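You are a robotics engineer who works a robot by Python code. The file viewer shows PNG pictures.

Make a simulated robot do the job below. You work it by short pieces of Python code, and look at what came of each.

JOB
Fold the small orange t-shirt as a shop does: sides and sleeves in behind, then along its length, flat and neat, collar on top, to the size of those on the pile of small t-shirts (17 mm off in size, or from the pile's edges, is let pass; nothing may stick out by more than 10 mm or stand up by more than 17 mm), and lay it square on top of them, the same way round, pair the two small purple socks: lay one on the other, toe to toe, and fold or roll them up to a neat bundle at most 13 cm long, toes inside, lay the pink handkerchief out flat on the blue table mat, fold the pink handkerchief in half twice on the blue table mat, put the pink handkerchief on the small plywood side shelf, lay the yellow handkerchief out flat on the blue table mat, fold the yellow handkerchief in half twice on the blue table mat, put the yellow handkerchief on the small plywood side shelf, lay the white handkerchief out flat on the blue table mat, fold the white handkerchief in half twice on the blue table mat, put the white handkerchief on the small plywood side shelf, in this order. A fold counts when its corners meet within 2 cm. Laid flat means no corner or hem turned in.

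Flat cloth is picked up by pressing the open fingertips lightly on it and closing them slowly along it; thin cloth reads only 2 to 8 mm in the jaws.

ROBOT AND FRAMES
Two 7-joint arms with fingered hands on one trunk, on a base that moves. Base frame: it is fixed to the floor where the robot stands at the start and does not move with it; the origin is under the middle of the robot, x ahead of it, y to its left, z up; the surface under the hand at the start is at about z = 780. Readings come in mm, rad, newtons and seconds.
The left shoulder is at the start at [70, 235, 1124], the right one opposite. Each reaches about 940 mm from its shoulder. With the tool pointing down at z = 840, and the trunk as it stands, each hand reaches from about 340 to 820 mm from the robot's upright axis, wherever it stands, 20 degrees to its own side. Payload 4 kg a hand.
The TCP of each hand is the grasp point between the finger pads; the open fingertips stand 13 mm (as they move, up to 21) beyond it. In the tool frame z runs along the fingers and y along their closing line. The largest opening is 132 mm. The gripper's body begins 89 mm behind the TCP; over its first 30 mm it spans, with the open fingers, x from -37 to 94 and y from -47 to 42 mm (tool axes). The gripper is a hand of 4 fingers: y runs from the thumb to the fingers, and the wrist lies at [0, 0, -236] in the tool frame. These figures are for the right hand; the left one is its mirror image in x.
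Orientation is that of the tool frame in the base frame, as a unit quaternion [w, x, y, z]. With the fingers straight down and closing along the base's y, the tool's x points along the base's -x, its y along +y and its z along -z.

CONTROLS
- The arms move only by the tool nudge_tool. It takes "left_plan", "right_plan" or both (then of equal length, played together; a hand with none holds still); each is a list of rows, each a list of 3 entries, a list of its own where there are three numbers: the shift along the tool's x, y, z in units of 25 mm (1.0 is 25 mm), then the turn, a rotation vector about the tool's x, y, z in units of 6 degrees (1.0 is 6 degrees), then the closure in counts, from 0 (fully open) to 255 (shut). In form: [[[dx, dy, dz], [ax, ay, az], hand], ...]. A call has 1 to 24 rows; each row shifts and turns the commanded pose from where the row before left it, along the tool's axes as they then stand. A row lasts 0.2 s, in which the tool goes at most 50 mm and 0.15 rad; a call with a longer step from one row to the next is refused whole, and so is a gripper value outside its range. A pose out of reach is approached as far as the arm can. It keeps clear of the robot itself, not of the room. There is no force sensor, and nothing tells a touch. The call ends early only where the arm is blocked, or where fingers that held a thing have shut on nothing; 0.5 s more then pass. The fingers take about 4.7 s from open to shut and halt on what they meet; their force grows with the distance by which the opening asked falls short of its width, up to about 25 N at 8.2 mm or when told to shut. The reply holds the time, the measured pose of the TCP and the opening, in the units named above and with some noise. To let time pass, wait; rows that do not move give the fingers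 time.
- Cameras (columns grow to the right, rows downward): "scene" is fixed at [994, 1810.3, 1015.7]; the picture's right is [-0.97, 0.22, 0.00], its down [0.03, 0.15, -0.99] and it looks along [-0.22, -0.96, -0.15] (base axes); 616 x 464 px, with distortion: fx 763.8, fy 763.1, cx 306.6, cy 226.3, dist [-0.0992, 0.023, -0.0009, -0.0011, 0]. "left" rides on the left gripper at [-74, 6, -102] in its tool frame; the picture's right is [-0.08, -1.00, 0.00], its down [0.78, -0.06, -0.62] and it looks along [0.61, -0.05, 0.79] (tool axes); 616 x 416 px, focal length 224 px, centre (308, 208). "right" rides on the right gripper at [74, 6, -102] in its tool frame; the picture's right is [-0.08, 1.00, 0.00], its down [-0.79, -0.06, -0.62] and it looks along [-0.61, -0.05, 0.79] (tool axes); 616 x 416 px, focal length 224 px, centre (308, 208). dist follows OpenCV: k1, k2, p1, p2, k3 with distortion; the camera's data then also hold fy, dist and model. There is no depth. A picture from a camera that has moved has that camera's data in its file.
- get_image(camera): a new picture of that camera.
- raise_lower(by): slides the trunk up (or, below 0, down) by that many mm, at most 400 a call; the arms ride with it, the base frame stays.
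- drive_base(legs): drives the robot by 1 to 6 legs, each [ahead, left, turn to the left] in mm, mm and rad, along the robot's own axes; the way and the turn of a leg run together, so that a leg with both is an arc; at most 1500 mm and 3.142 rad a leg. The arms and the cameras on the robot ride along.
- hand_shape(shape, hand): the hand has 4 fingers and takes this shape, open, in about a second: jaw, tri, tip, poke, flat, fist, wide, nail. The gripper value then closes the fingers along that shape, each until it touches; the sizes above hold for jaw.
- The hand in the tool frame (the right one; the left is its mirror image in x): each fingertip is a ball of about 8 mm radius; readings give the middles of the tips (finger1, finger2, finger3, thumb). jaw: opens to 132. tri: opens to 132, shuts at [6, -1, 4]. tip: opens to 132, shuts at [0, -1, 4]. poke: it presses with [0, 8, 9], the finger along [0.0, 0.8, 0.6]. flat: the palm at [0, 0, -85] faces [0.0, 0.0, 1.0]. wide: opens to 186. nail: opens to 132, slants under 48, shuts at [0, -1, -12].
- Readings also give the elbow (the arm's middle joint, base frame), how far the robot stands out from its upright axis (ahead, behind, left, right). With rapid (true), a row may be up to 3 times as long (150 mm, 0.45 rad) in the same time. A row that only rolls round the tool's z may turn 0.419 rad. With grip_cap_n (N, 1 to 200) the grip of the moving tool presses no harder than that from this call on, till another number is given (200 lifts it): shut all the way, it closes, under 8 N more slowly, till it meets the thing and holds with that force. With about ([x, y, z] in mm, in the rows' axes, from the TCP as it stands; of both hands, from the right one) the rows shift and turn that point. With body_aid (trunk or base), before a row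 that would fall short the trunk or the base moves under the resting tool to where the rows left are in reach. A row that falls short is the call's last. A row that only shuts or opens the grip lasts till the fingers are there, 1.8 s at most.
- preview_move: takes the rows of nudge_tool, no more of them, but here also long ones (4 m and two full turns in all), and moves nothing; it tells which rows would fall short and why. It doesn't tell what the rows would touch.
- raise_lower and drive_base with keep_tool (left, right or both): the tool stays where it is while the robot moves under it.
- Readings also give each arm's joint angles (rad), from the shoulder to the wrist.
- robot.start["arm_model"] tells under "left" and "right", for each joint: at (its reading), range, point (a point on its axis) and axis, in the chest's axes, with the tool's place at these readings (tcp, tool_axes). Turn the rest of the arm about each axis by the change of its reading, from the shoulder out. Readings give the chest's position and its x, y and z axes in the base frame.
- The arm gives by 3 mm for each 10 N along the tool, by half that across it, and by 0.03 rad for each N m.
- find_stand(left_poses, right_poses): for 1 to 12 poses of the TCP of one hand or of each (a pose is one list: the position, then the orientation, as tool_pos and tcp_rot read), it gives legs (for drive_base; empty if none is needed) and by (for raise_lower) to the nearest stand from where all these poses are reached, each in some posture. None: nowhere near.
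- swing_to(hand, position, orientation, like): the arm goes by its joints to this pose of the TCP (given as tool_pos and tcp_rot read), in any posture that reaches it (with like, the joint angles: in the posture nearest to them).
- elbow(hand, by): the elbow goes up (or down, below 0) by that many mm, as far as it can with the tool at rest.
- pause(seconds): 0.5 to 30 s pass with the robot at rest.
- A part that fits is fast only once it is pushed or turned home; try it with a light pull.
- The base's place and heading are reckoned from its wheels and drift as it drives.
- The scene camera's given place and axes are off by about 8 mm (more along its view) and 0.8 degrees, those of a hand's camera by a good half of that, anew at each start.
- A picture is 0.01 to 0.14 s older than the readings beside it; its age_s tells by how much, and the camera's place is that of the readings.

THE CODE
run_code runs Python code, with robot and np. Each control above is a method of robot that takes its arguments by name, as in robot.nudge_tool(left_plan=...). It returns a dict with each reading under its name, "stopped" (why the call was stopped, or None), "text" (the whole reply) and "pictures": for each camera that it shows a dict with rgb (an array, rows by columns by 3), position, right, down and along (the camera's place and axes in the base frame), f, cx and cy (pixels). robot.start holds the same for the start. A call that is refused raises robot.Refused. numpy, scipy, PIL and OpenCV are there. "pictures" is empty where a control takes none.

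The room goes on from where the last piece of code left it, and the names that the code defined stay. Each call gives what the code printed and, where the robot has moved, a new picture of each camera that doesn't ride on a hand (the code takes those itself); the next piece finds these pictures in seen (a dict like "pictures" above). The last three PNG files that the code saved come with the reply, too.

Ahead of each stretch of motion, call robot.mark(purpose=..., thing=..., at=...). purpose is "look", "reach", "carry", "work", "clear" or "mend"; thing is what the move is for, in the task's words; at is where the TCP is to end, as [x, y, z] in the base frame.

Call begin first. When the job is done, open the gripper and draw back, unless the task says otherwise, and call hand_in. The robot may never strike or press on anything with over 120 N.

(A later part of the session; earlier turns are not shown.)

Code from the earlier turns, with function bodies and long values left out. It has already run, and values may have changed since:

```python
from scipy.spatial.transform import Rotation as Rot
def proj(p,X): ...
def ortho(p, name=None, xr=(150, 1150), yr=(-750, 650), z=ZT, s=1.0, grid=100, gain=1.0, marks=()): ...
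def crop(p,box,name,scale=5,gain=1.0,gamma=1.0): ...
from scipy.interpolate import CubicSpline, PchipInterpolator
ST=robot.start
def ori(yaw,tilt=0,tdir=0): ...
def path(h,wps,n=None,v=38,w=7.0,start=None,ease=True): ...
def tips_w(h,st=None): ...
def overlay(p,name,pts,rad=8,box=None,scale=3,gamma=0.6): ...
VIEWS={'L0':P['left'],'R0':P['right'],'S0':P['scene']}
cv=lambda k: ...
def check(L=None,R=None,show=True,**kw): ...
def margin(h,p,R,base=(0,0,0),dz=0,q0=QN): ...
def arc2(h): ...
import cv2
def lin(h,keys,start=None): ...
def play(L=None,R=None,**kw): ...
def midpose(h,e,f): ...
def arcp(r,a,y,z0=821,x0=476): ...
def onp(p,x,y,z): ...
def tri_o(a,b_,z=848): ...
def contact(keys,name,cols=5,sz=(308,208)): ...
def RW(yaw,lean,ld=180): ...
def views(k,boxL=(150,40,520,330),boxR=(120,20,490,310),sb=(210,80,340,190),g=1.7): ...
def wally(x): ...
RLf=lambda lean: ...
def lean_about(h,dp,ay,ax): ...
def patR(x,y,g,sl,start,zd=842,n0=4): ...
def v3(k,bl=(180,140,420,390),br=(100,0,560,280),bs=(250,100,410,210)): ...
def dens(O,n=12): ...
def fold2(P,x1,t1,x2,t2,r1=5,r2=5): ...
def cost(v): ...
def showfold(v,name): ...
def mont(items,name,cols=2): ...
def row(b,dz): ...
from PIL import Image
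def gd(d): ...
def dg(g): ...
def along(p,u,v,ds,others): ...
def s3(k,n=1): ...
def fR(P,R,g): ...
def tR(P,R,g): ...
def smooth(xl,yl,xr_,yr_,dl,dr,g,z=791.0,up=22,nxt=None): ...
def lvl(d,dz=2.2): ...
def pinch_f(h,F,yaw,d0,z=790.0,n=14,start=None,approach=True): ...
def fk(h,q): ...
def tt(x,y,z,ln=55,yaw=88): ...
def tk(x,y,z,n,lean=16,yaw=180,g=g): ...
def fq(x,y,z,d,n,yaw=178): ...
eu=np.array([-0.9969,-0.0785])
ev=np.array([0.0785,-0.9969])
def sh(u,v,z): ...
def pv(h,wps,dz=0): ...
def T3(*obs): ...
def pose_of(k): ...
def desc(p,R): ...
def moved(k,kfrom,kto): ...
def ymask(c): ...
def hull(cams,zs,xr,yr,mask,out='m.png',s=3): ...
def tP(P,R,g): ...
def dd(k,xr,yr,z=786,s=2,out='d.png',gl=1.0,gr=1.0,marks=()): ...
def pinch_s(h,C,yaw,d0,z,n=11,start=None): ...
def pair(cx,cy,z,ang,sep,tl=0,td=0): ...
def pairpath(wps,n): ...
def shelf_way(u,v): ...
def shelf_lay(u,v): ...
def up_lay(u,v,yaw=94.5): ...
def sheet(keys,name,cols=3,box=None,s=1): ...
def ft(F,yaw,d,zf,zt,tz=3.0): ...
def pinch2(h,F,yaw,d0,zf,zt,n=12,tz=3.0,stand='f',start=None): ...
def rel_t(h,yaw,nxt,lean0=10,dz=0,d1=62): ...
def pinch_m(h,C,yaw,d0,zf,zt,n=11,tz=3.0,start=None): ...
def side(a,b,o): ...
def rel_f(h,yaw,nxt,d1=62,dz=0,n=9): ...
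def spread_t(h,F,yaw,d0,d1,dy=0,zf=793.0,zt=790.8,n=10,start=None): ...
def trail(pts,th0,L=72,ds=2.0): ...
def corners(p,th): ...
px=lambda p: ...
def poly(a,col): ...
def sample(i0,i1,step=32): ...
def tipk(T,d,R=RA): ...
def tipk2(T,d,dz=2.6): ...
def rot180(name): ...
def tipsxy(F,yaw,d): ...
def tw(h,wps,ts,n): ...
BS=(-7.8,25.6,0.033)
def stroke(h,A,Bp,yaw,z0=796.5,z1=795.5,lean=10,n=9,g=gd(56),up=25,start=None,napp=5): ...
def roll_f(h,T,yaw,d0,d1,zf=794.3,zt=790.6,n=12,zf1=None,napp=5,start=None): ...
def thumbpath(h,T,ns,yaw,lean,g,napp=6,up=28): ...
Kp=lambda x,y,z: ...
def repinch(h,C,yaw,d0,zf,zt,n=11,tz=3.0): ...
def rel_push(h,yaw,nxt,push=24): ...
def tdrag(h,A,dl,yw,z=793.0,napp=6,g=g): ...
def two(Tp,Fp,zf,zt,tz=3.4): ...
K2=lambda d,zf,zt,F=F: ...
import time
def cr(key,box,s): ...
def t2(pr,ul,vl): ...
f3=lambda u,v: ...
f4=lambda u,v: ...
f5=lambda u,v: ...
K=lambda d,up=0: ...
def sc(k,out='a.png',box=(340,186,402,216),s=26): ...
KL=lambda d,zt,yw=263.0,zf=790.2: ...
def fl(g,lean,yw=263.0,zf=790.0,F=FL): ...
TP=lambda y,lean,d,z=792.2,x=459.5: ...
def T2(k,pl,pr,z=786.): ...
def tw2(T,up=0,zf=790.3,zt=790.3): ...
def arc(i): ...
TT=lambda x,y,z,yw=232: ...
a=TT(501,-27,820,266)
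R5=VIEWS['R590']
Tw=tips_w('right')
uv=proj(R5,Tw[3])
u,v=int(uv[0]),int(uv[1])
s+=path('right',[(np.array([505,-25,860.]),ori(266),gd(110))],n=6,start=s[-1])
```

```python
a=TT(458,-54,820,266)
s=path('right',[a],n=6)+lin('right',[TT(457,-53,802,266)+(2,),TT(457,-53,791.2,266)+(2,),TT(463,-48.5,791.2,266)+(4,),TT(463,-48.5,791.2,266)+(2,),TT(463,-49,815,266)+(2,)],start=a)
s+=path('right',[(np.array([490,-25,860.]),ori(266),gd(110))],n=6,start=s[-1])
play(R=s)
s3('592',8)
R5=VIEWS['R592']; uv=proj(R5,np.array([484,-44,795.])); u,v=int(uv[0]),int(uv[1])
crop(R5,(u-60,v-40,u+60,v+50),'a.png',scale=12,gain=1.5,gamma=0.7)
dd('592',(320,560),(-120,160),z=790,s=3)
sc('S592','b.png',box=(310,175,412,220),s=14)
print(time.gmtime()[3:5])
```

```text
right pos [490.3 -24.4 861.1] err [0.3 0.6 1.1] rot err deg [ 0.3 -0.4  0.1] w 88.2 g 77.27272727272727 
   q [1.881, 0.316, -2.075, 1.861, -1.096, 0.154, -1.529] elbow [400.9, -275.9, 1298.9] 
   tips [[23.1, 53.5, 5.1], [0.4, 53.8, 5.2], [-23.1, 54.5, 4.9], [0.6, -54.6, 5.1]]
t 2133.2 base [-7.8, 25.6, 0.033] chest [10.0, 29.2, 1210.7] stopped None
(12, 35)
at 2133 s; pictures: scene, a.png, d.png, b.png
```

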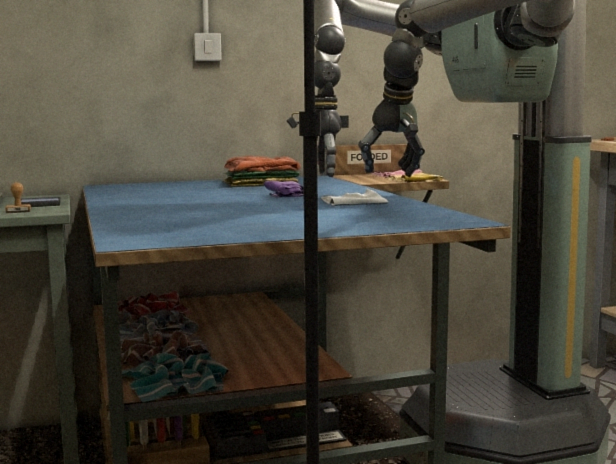

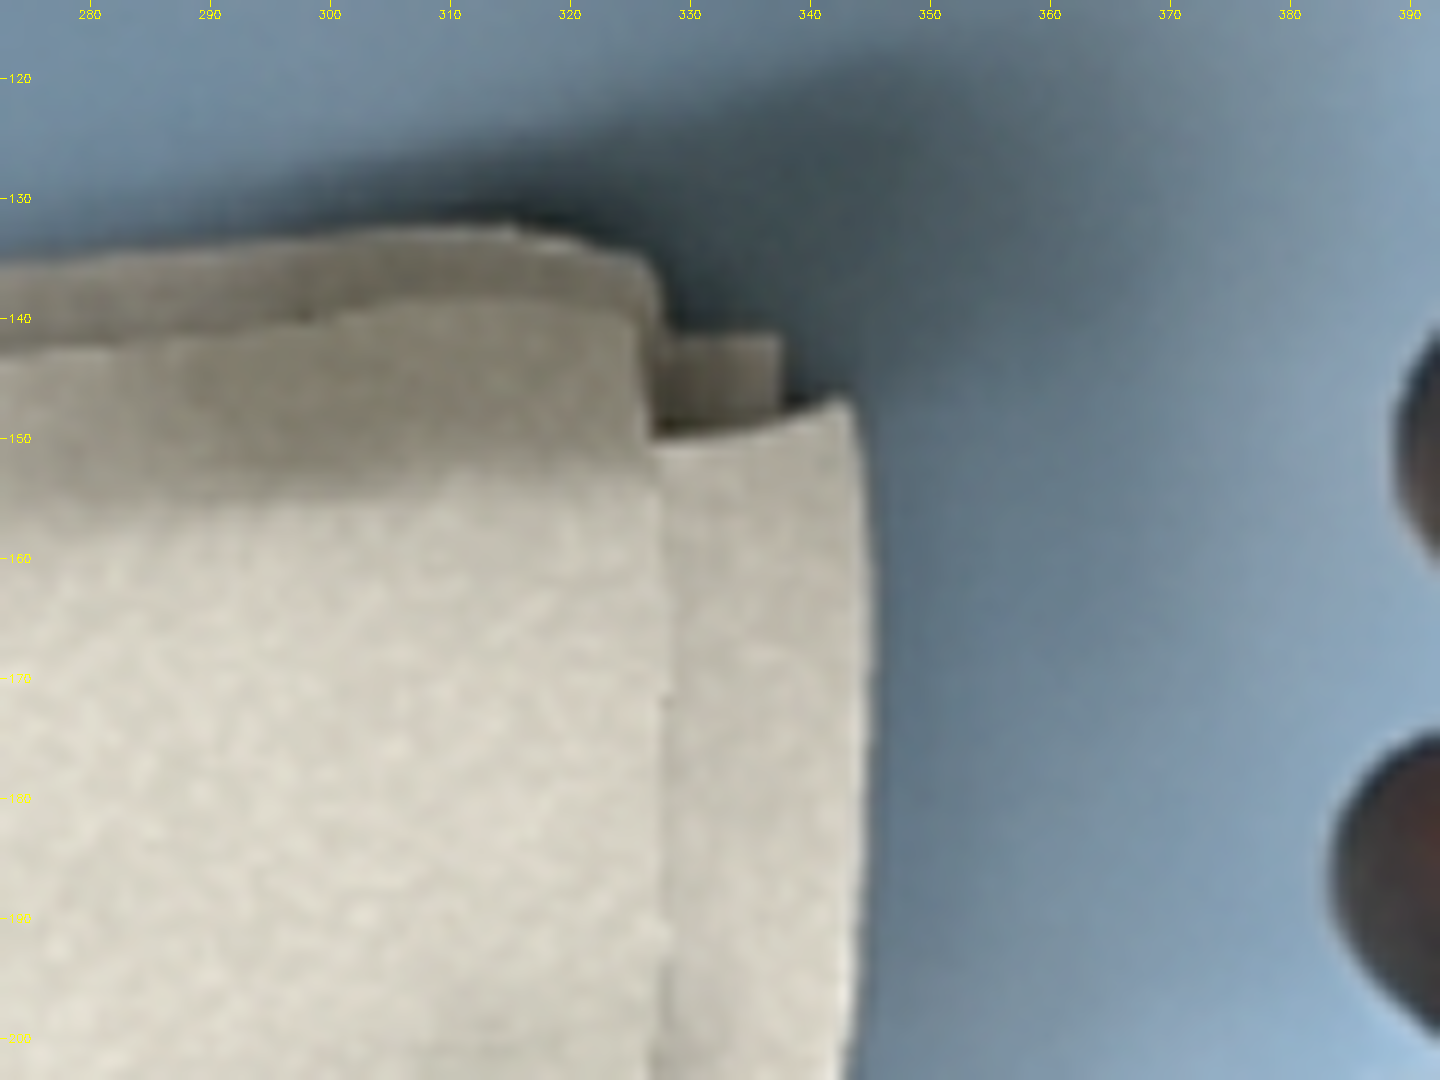

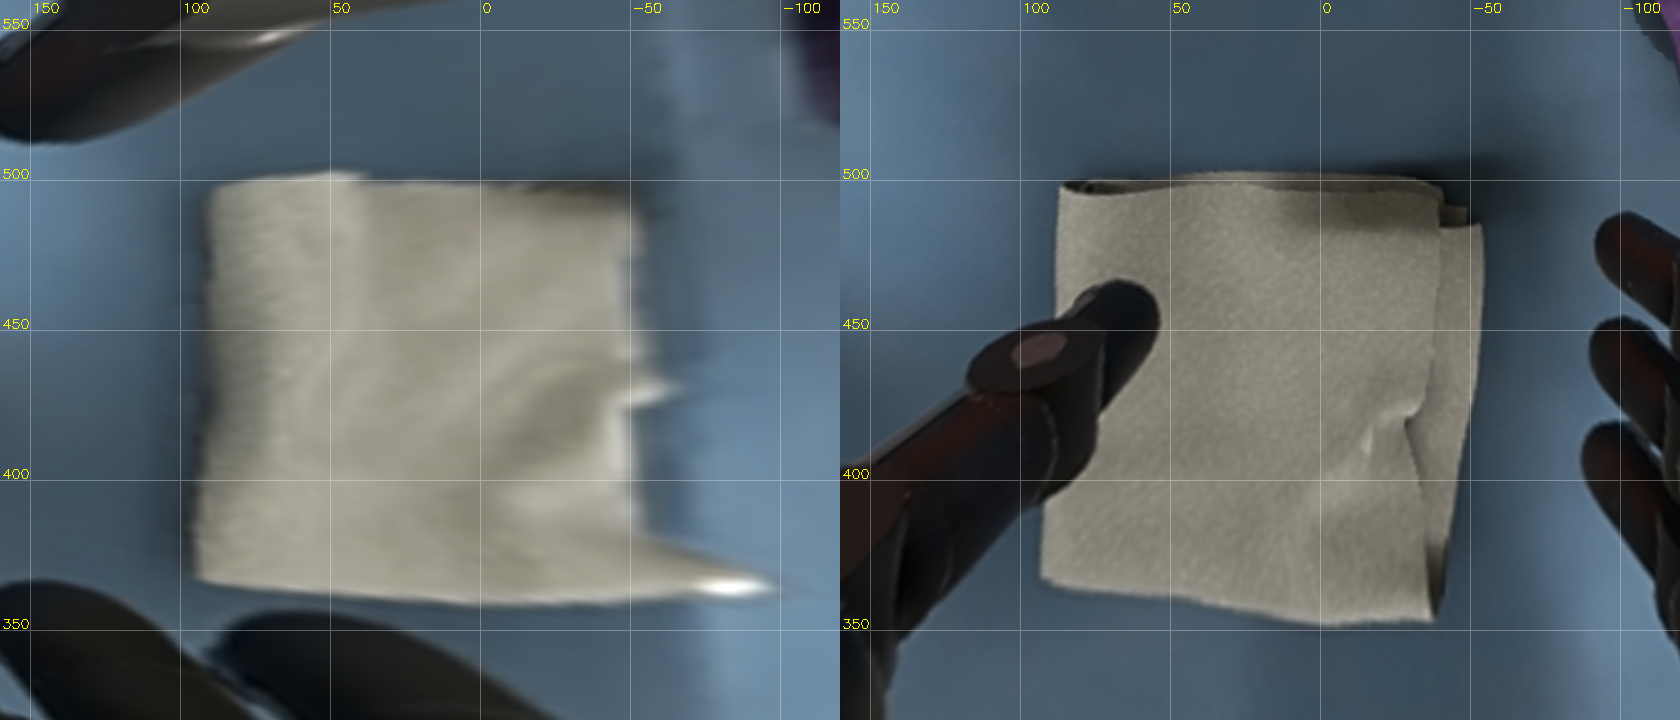

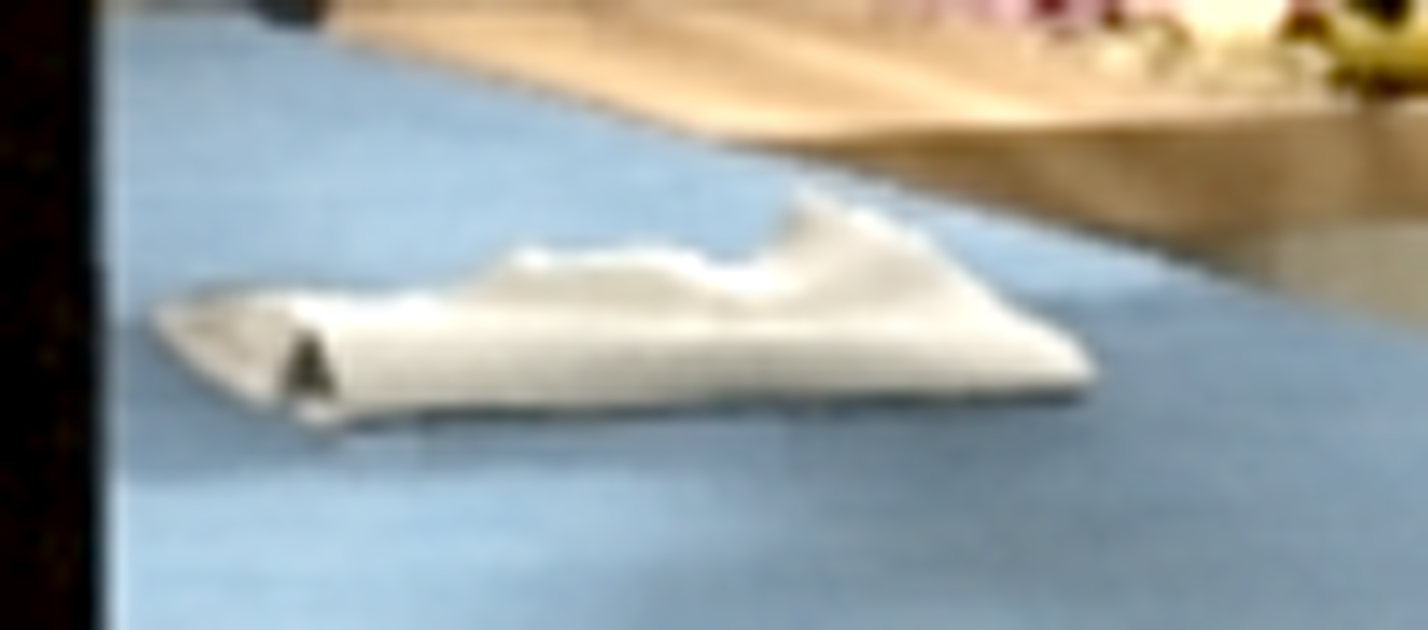

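```python
def tf1(T,F,tilt=22,zt=790.3,zf=790.8):
    """thumb tip at T, finger1 tip at F, the other fingers raised by turning about that line"""
    T=np.array([*T,zt]);F=np.array([*F,zf]); v=F-T; L=np.linalg.norm(v); d=np.sqrt(L**2-23**2-1.4**2)
    t=np.array([0,-d/2-0.7,3.6]); f=np.array([23,d/2-0.7,5.0]); u=(f-t)/np.linalg.norm(f-t)
    hd=np.degrees(np.arctan2(v[1],v[0]))-np.degrees(np.arctan2(23,d)); R=ori(hd%360)
    w=R.apply(u); ax=np.cross(w,v/L); R=Rot.from_rotvec(ax/np.linalg.norm(ax)*np.arcsin(np.linalg.norm(ax)))*R
    best=None
    for sg in (1,-1):
        R2=Rot.from_rotvec(v/L*np.radians(tilt)*sg)*R; m=R2.apply(np.array([-23,d/2,5.])-t)[2]
        if best is None or m>best[0]: best=(m,R2)
    R=best[1]; return (T-R.apply(t),R,gd(d))
T_=(499,-4); Fa=np.array([453,-48.5]); Fb=np.array([464,-47.5])
k=tf1(T_,Fa); print(k[0],k[1].apply([0,0,1]),k[1].apply([0,1,0]),k[2]); d_=18+132*(1-k[2]/255)
print([ (k[0]+k[1].apply([x,d_/2-.7,5])).round(1) for x in (23,0,-23)])
up=lambda k,z:(k[0]+[0,0,z],k[1],k[2])
s=path('right',[up(k,30)],n=11)+lin('right',[up(k,12)+(2,),k+(3,),k+(1,)]+[tf1(T_,Fa+(Fb-Fa)*i/3)+(2,) for i in (1,2,3)],start=up(k,30))
check(R=s)
```

```text
[472.6 -17.5 798.6] [-0.3  0.2 -0.9] [-0.9 -0.4  0.2] 174.419724100252
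[array([453. , -48.5, 790.8]), array([445.1, -28.4, 798.6]), array([437.2,  -8.2, 806.4])]
every row is in reach
at 2133 s; pictures: scene
```

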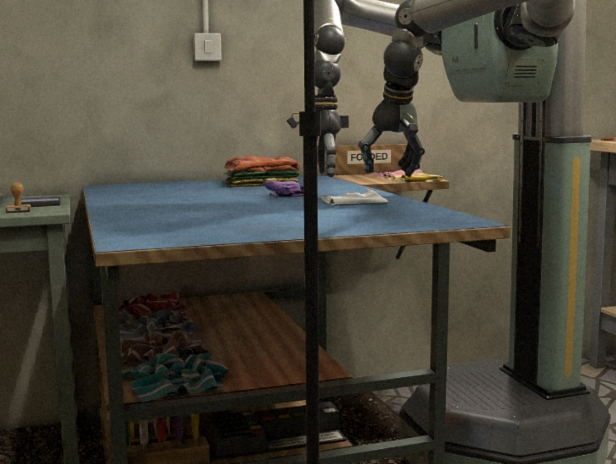

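```python
k=tf1(T_,Fa,24)
s=path('right',[up(k,30)],n=11)+lin('right',[up(k,12)+(2,),k+(3,),k+(1,)]+[tf1(T_,Fa+(Fb-Fa)*i/3,24)+(1,) for i in (1,2,3)],start=up(k,30))
s+=[s[-1]]*3
play(R=s)
print(tips_w('right'))
kk=s[-1]
s=lin('right',[up(kk,22)+(3,)]); s+=path('right',[(np.array([490,-25,860.]),ori(266),gd(110))],n=11,start=s[-1])
play(R=s)
s3('593',8)
R5=VIEWS['R593']; uv=proj(R5,np.array([484,-44,795.])); u,v=int(uv[0]),int(uv[1])
crop(R5,(u-60,v-40,u+60,v+50),'a.png',scale=12,gain=1.5,gamma=0.7)
dd('593',(320,560),(-120,160),z=790,s=3)
sc('S593','b.png',box=(310,175,412,220),s=14)
```

```text
right pos [477.6 -16.4 801.1] err [-0.2  0.9  2.4] rot err deg [ 0.2 -0.  -0.3] w 25.9 g 191.52424532748066 
   q [1.578, 0.41, -1.944, 1.538, -1.103, 0.421, -0.855] elbow [405.0, -307.0, 1201.1] 
   tips [[22.6, 21.7, 5.0], [-0.3, 19.2, 4.8], [-23.2, 20.0, 5.6], [-0.1, -18.4, 2.8]]
t 2138.2 base [-7.8, 25.6, 0.033] chest [9.2, 29.0, 1211.4] stopped None
[[466.  -44.7 792.6]
 [459.4 -24.1 800.6]
 [449.6  -4.9 808.2]
 [492.4  -6.9 795. ]]
right pos [489.6 -24.9 860.5] err [-0.4  0.1  0.5] rot err deg [ 0.5  0.1 -0. ] w 88.2 g 77.27272727272727 
   q [1.897, 0.311, -2.1, 1.862, -1.068, 0.168, -1.524] elbow [400.2, -275.0, 1303.1] 
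   tips [[23.1, 54.5, 5.1], [-0.7, 54.6, 5.4], [-23.1, 53.7, 4.5], [-0.4, -55.5, 3.5]]
t 2141.5 base [-7.7, 25.6, 0.033] chest [9.7, 28.9, 1210.7] stopped None
at 2141 s; pictures: scene, a.png, d.png, b.png
```

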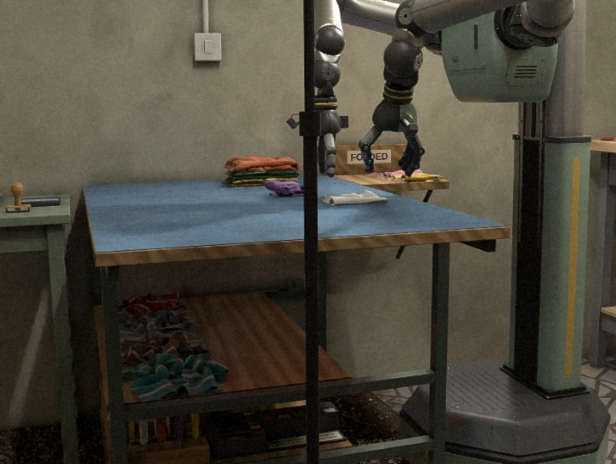

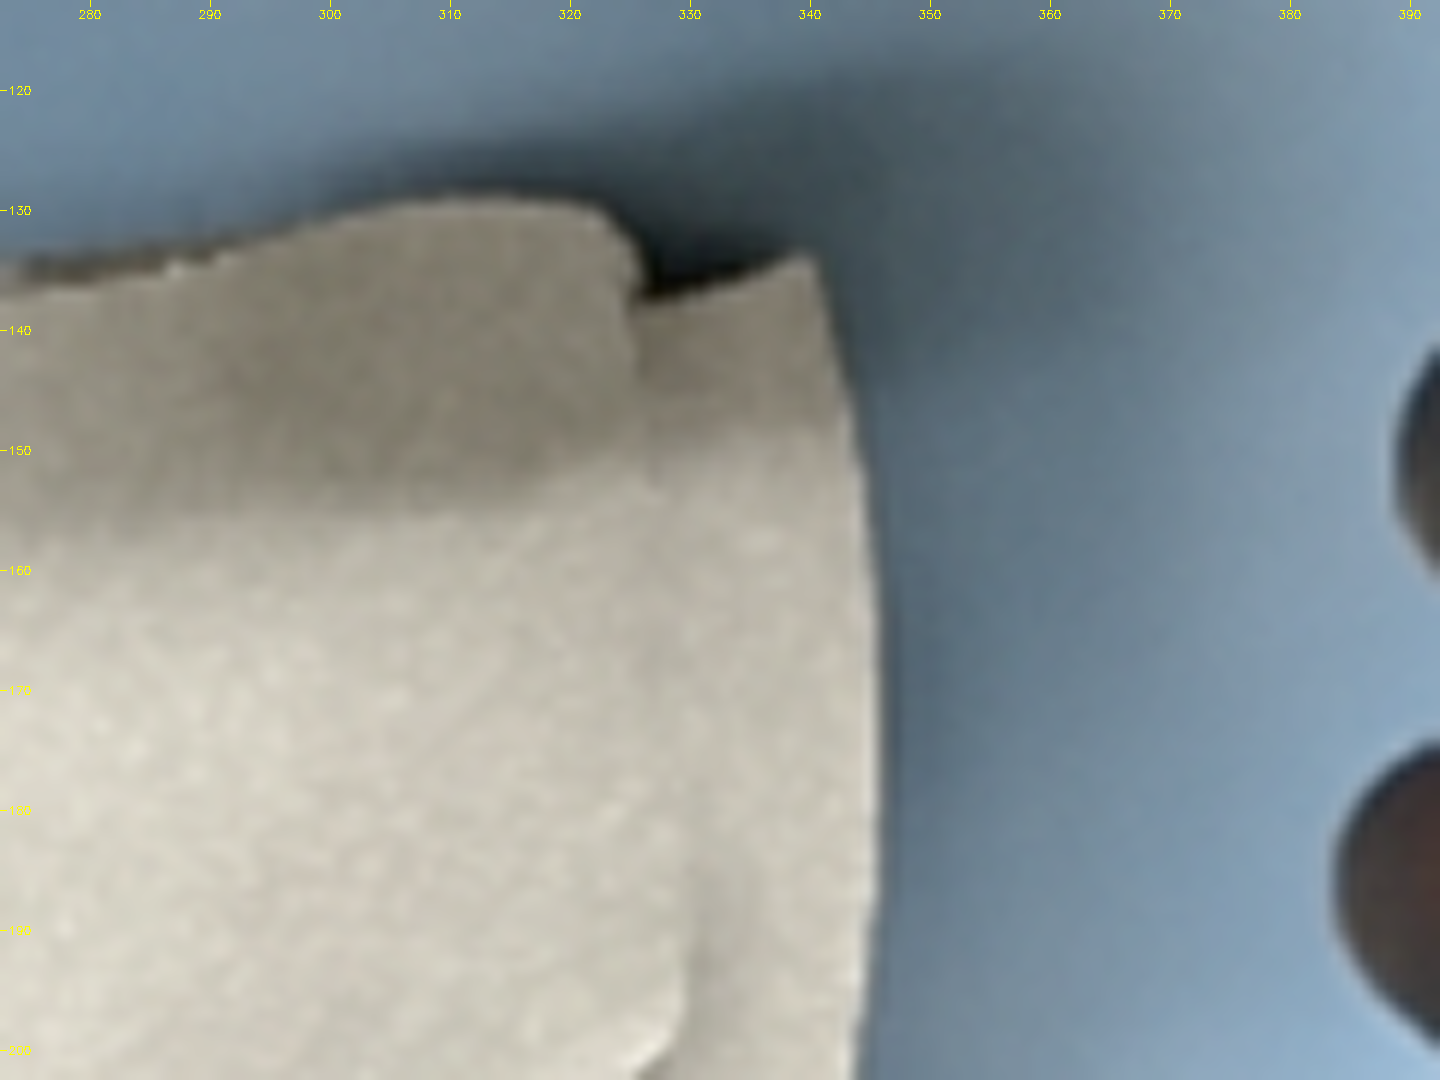

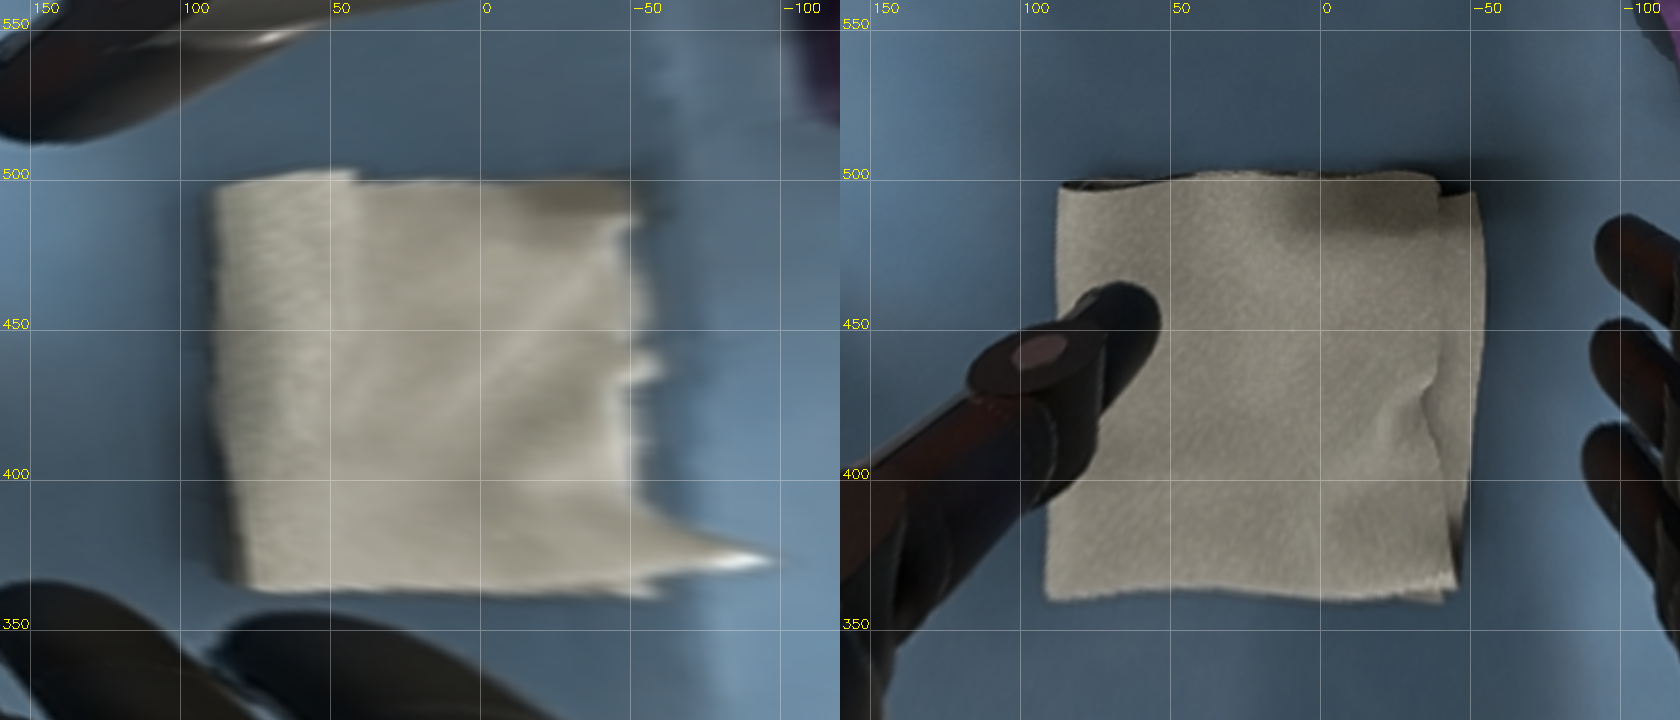

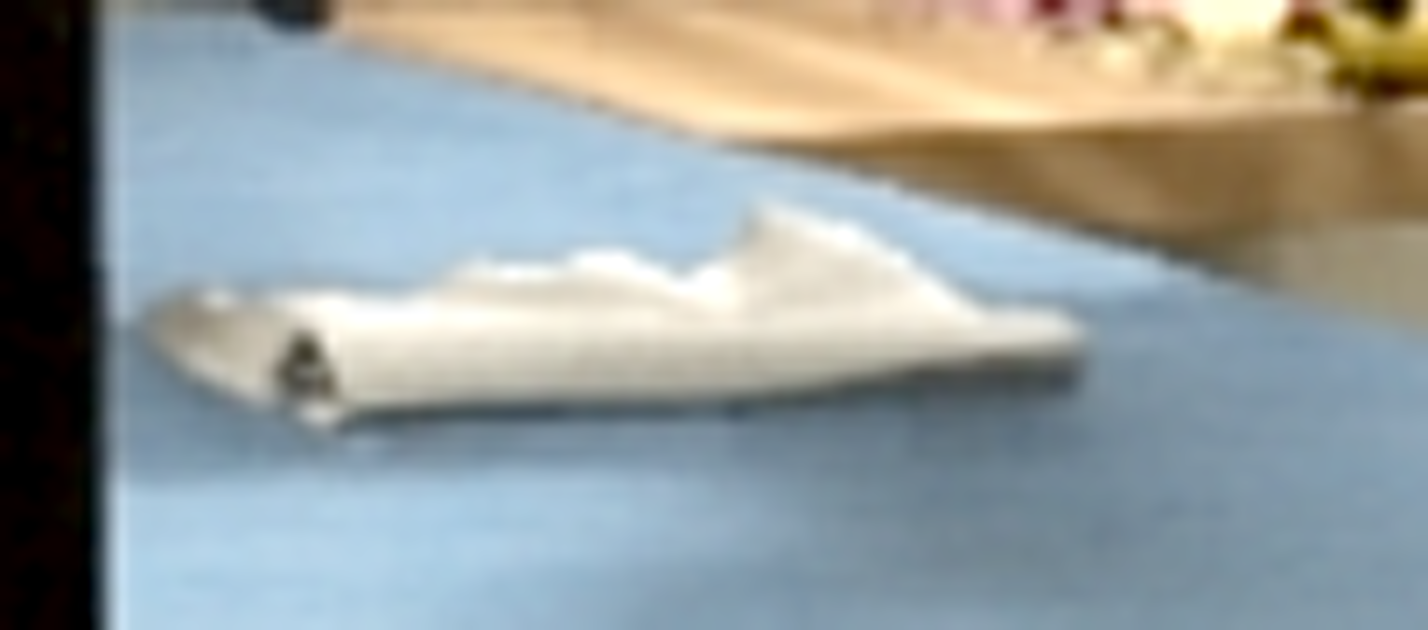

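```python
a=TT(494,-20,820,266)
s=path('right',[a],n=5)+lin('right',[TT(494,-20,802,266)+(2,),TT(494,-20,791.3,266)+(2,),TT(488,-27,791.3,266)+(4,),TT(488,-27,791.3,266)+(2,),TT(488,-27,815,266)+(2,)],start=a)
s+=path('right',[(np.array([490,-25,860.]),ori(266),gd(110))],n=5,start=s[-1])
play(R=s)
s3('594',8)
R5=VIEWS['R594']; uv=proj(R5,np.array([484,-44,795.])); u,v=int(uv[0]),int(uv[1])
crop(R5,(u-60,v-40,u+60,v+50),'a.png',scale=12,gain=1.5,gamma=0.7)
dd('594',(320,560),(-120,160),z=790,s=3)
sc('S594','b.png',box=(310,175,412,220),s=14)
```

```text
right pos [489.7 -24.9 861.2] err [-0.3  0.1  1.2] rot err deg [-0.  -0.1  0.2] w 90.6 g 77.27272727272727 
   q [1.901, 0.3, -2.103, 1.859, -1.072, 0.169, -1.52] elbow [400.0, -272.1, 1305.1] 
   tips [[23.1, 54.5, 5.1], [-0.7, 54.6, 5.4], [-23.1, 53.7, 4.5], [-0.4, -55.5, 3.5]]
t 2146.3 base [-7.7, 25.6, 0.033] chest [9.8, 29.2, 1211.1] stopped None
at 2146 s; pictures: scene, a.png, d.png, b.png
```

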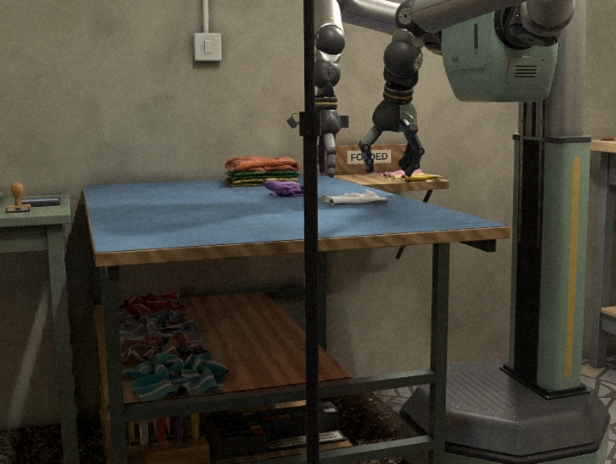

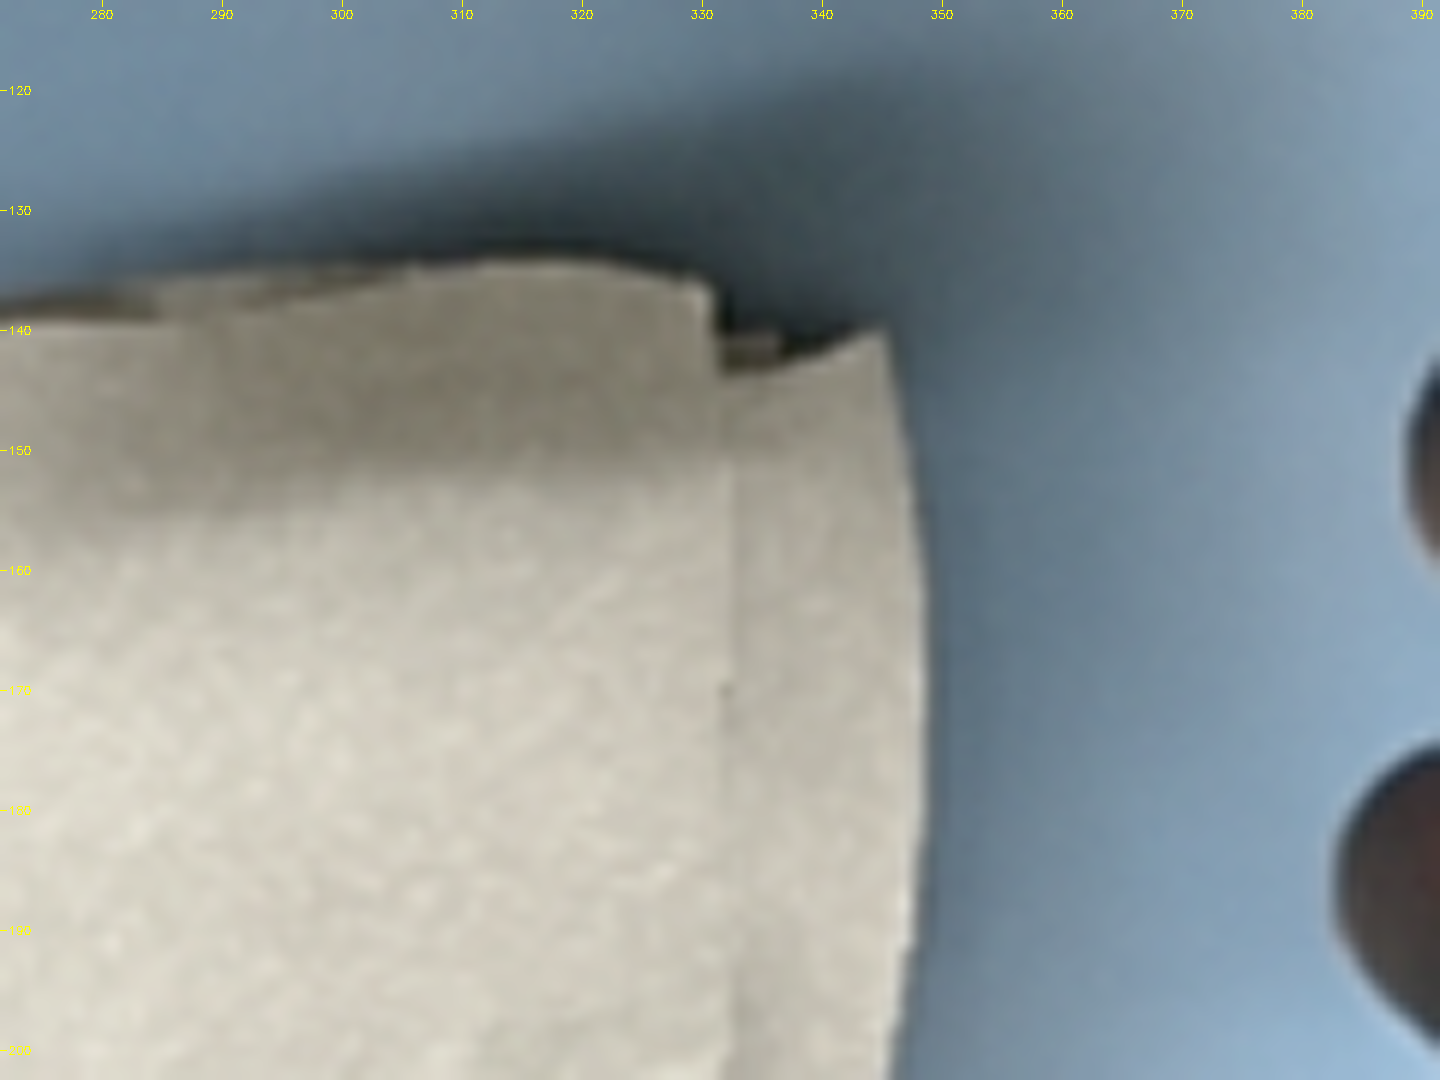

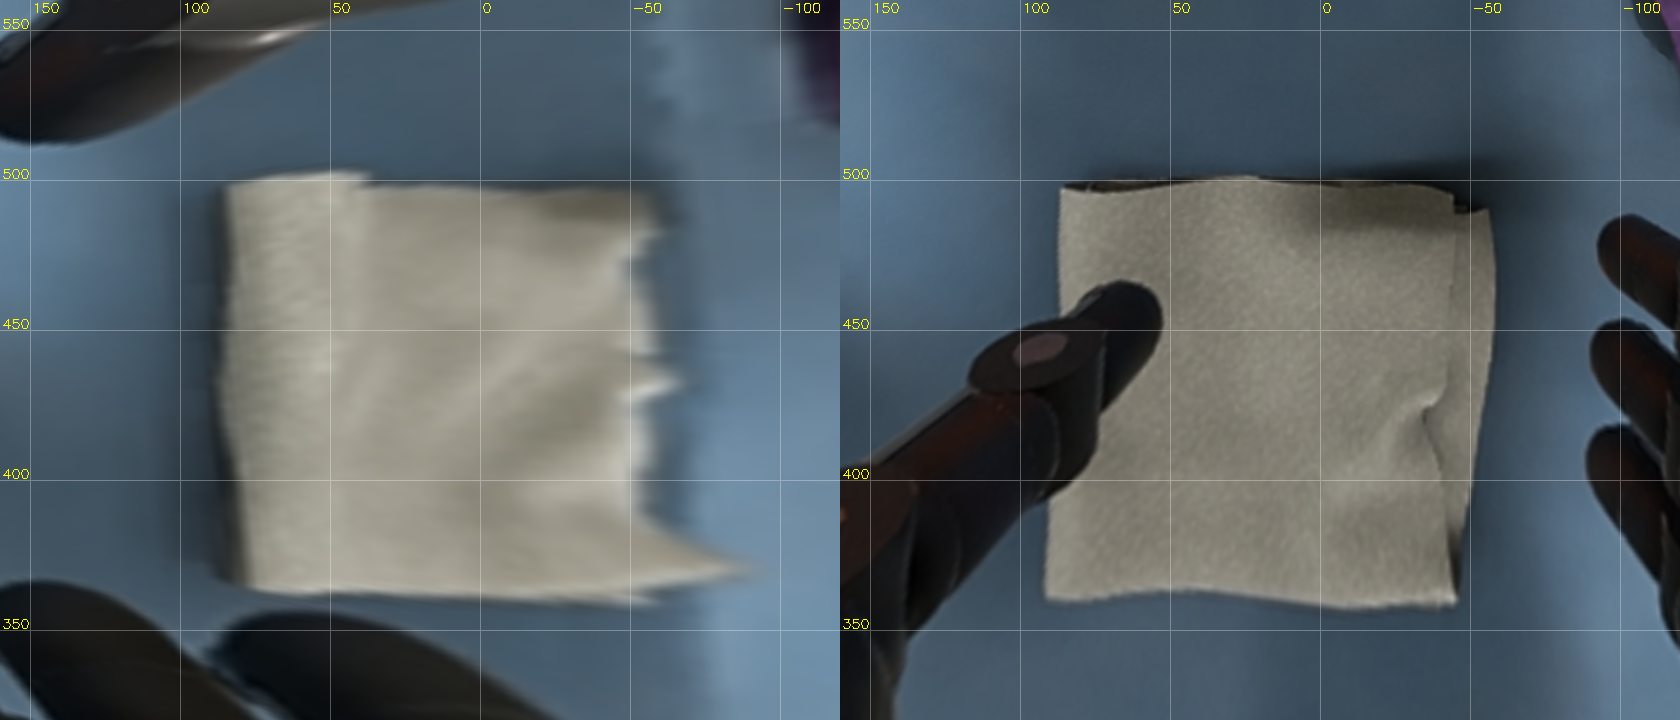

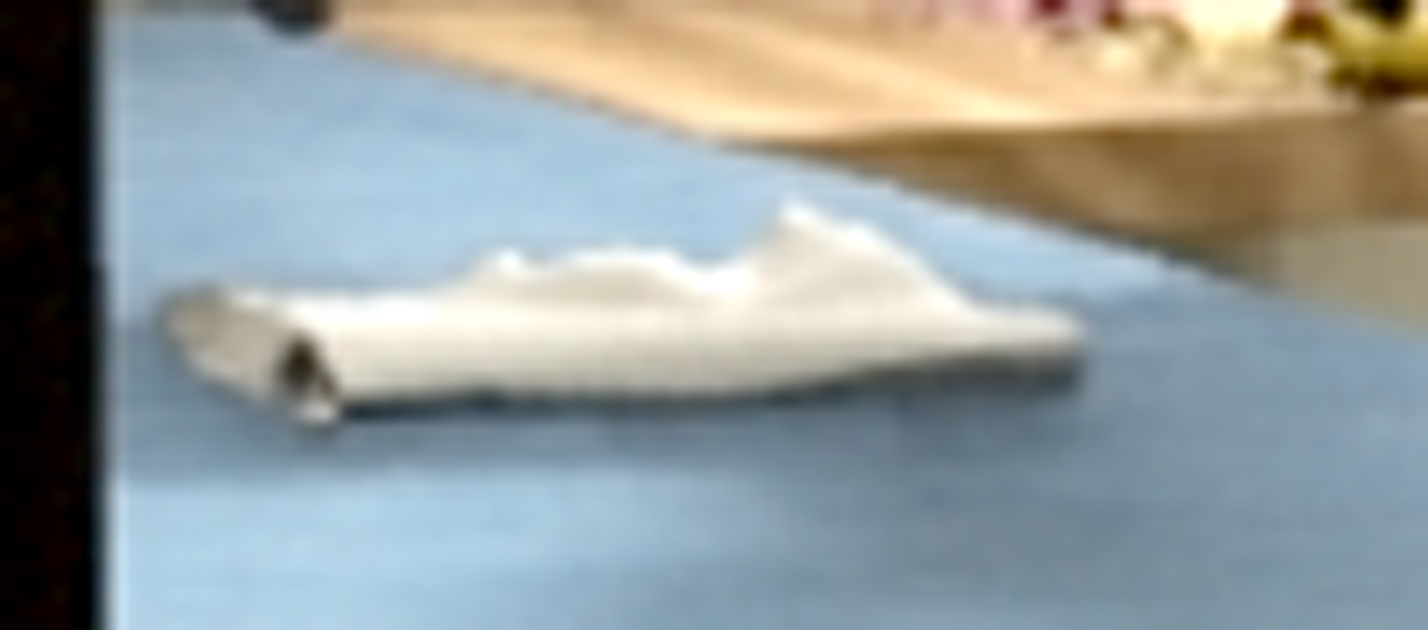

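```python
ks=[k for k in VIEWS if k[0]=='R' and isinstance(VIEWS[k],dict) and VIEWS[k]['position'][1]<-330 and VIEWS[k]['position'][0]<420]
for k in ks[-10:]: print(k,VIEWS[k]['position'].round(0),np.round(VIEWS[k]['along'],2))
k=ks[-1]
mk=[sh(u,v,783)[:2] for u in (0,140,300) for v in (0,150,300)]
ortho(cv(k),'a.png',z=786,xr=(-20,460),yr=(-700,-330),s=2.5,grid=50,gain=1.2,marks=mk)
ortho(cv(ks[-2]),'b.png',z=786,xr=(-20,460),yr=(-700,-330),s=2.5,grid=50,gain=1.2,marks=mk)
```

```text
R453 [ 148. -544. 1031.] [ 0.6 -0.2 -0.7]
R453b [ 148. -544. 1031.] [ 0.6 -0.2 -0.7]
R454 [ 136. -404.  904.] [ 0.6 -0.2 -0.8]
R455 [ 136. -404.  904.] [ 0.6 -0.2 -0.8]
R491 [ 169. -393.  909.] [ 0.3 -0.5 -0.8]
R492 [  31. -390.  905.] [ 0.1 -0.6 -0.8]
R493 [  76. -372.  979.] [ 0.  -0.6 -0.8]
R494 [ 268. -371.  996.] [-0.1 -0.6 -0.8]
R495 [ 271. -430.  931.] [-0.1 -0.6 -0.8]
R496 [ 270. -425.  946.] [-0.1 -0.6 -0.8]
at 2146 s; pictures: a.png, b.png
```

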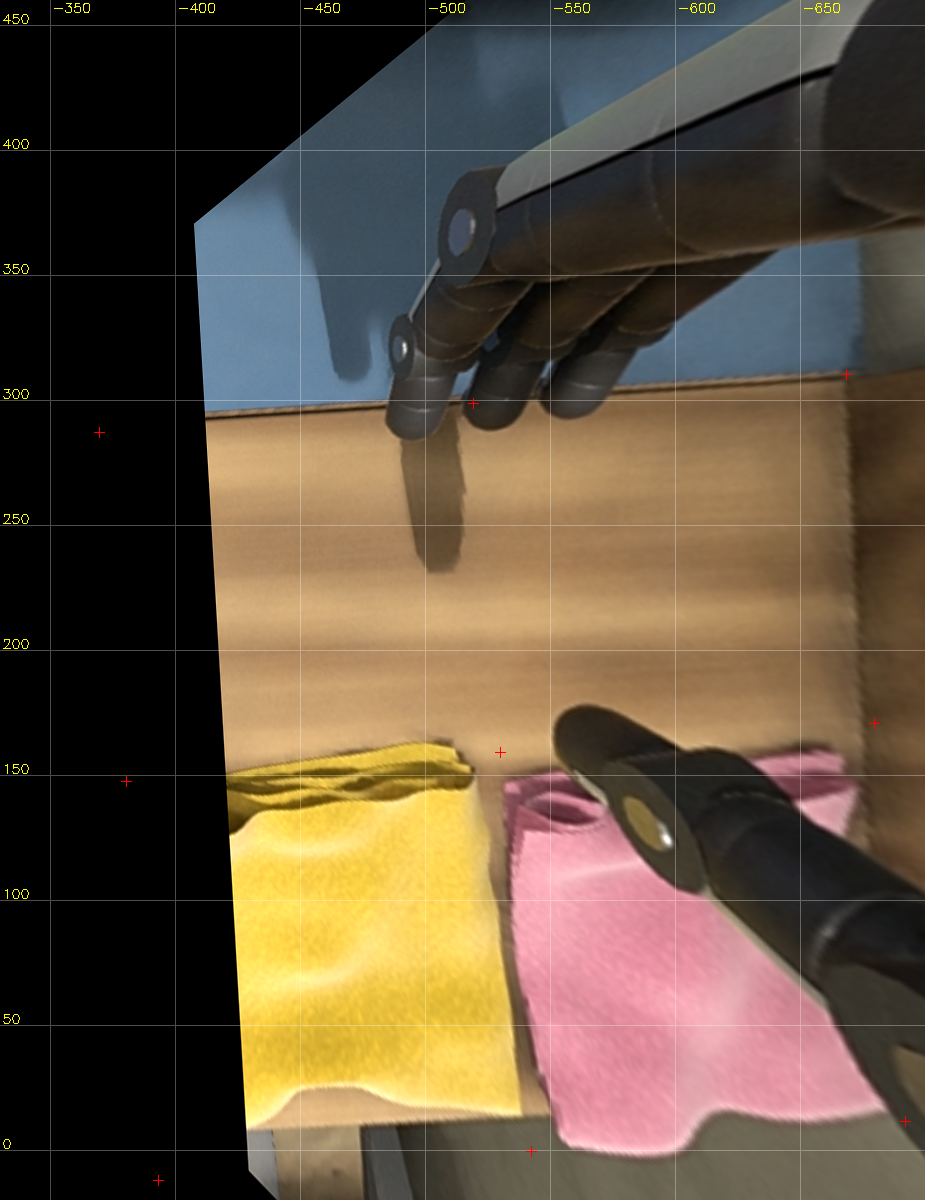

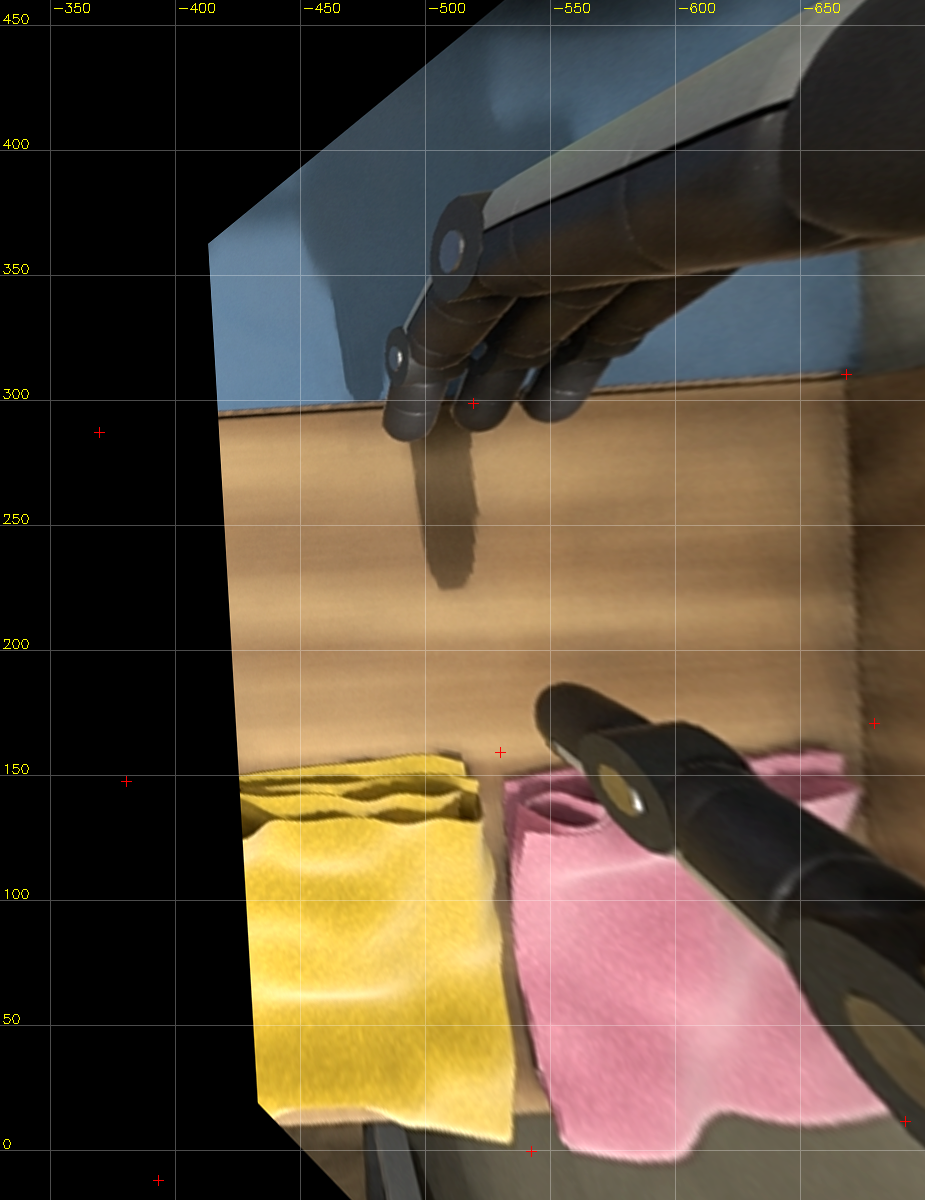

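```python
E=lambda a: np.array([np.cos(np.radians(a)),np.sin(np.radians(a))])
print(sh(69,205,783),eu,ev)
W=np.array([(430,0,88.3),(431,25,76),(440,50,40),(454,58,0),(466,48,-45),(466,22,-88),(454,-12,-110),(430,-70,-111),(405,-140,-105),(385,-230,-101),(368,-320,-103),(346,-388,-115),(310,-440,-126),(272,-480,-118),(250,-505,-100),(243,-520,-84)],float)
tt=np.concatenate([[0],np.cumsum(np.sqrt(np.sum(np.diff(W[:,:2],axis=0)**2,1)+(np.radians(np.diff(W[:,2]))*130)**2))])
CS=PchipInterpolator(tt,W); print(tt.round(0))
def cpose(t,z=808.,lean=None):
    x,y,ph=CS(t); p=np.array([x,y])+52*E(ph); yw=ph+180
    if lean is None: lean=float(np.interp(p[1],[-560,-420],[-2,12]))
    return (np.array([*p,z]),ori(yw,lean,yw),255)
def foot(t):
    x,y,ph=CS(t); a=E(ph); b=E(ph+90); c=np.array([x,y]); return np.array([c+a*i+b*j for i,j in ((75,69),(75,-69),(-55,-69),(-55,69))])
im=np.full((1000,800,3),255,np.uint8); px=lambda P:(int(250-P[1]),int(750-P[0]))
im=np.full((800,1000,3),255,np.uint8)
def poly(P,c,w=1): cv2.polylines(im,[np.array([px(p) for p in P])],True,c,w)
poly([(518,-99),(620,-99),(620,-205),(518,-205)],(160,0,200),2); poly([(445,-398),(690,-398),(690,-598),(445,-598)],(255,120,0),2)
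poly([sh(0,0,0),sh(300,0,0),sh(300,300,0),sh(0,300,0)],(150,100,0),2); poly([(255,200),(287,-370)],(0,0,255),2)
poly([(140,-385),(163,-500),(152,-519),(10,-530),(0,-395)],(200,200,0),2); poly([(148,-532),(160,-665),(10,-675),(10,-550)],(255,100,150),2)
for t in np.linspace(0,tt[-1],26): poly(foot(t),(90,90,90)); cv2.circle(im,px(cpose(t)[0]),3,(255,0,0),-1)
Image.fromarray(im).save('a.png')
for dz in (0,140):
    q=np.array(ST['right_joint angles']); out=[]
    for t in tt:
        k=cpose(t); m,q,el=margin('right',k[0],k[1],base=BS,dz=dz,q0=q); out.append((round(float(m),2),int(el[1])))
    print(dz,out)
```

```text
[ 234.3 -579.3  783. ] [-1.  -0.1] [ 0.1 -1. ]
[   0.   37.  123.  216.  319.  420.  481.  544.  620.  712.  804.  881.  949. 1007. 1059. 1099.]
0 [(0.25, -122), (0.2, -104), (0.21, -107), (0.35, -164), (0.35, -273), (0.35, -357), (0.35, -392), (0.29, -447), (0.24, -504), (0.27, -544), (0.35, -558), (0.38, -557), (0.37, -550), (0.42, -545), (0.46, -544), (0.52, -544)]
140 [(0.22, -113), (0.16, -91), (0.12, -80), (0.29, -132), (0.35, -250), (0.35, -345), (0.35, -387), (0.4, -438), (0.47, -486), (0.52, -525), (0.64, -546), (0.65, -556), (0.63, -558), (0.67, -558), (0.72, -558), (0.76, -558)]
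at 2146 s; pictures: a.png
```

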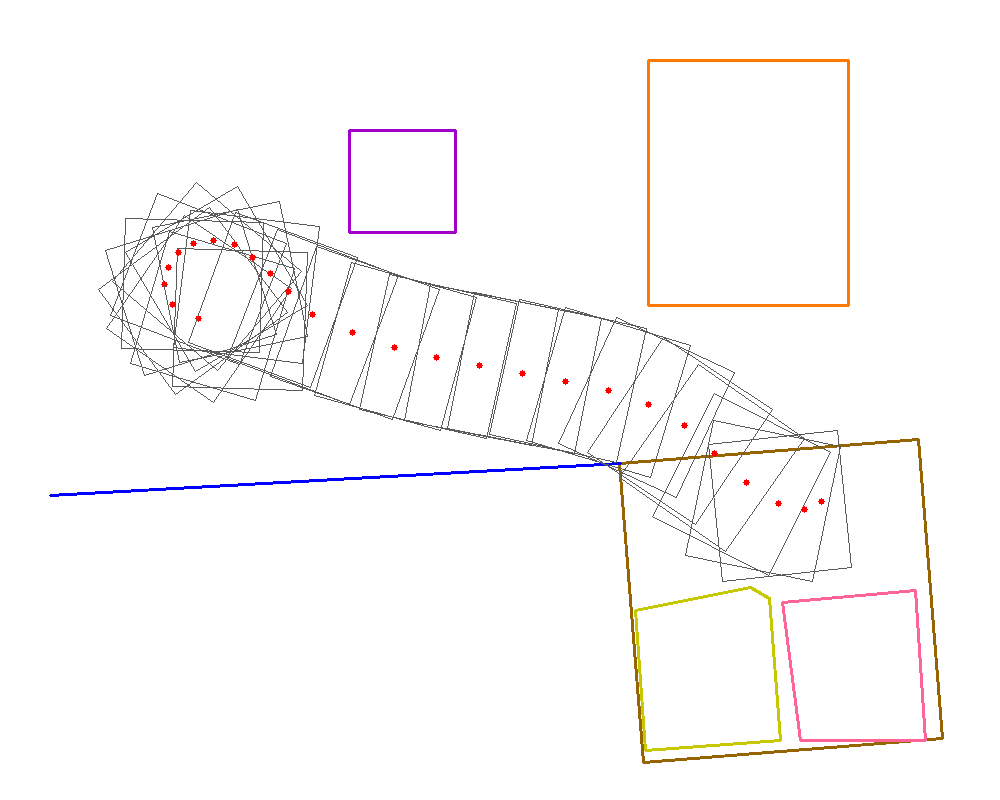

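```python
robot.mark(purpose='reach',thing='white handkerchief',at=[431,55,798])
YR=268.3; FR=np.array([429.5,43.])
KR=lambda d,zt,zf=790.4,up=0: ft(FR,YR,d,zf+up,zt+up,3.4)
a=KR(74,791.5,up=32)
s=path('right',[(np.array([455,35,856.]),ori(YR),gd(84)),a],n=9)+lin('right',[KR(74,791.5,up=12)+(2,),KR(74,791.5)+(3,),KR(74,791.5)+(1,)],start=a)
s+=lin('right',[KR(69,791.5)+(1,),KR(64,791.5)+(1,),KR(59,791.5)+(1,),KR(54,792)+(1,),KR(50,796)+(1,),KR(46,801)+(1,),KR(46,803)+(2,)],start=s[-1])
play(R=s)
s3('595',4)
cr('R595',(100,0,500,280),4).save('a.png')
cr('L595',(230,150,390,260),8).save('c.png')
sc('S595','b.png',box=(310,175,412,220),s=14)
```

```text
right pos [431.2  62.8 803.2] err [ 1.1 -0.7  2.8] rot err deg [-0.  -0.3  0.1] w 27.3 g 200.9090909090909 
   q [1.726, 0.265, -2.086, 1.943, -0.843, -0.07, -1.461] elbow [413.9, -258.9, 1247.9] 
   tips [[22.9, 22.2, 5.5], [0.2, 22.2, 5.2], [-22.7, 21.1, 4.9], [0.4, -22.7, 4.6]]
t 2151.4 base [-7.8, 25.6, 0.033] chest [9.2, 28.3, 1210.7] stopped None
at 2151 s; pictures: scene, a.png, c.png, b.png
```

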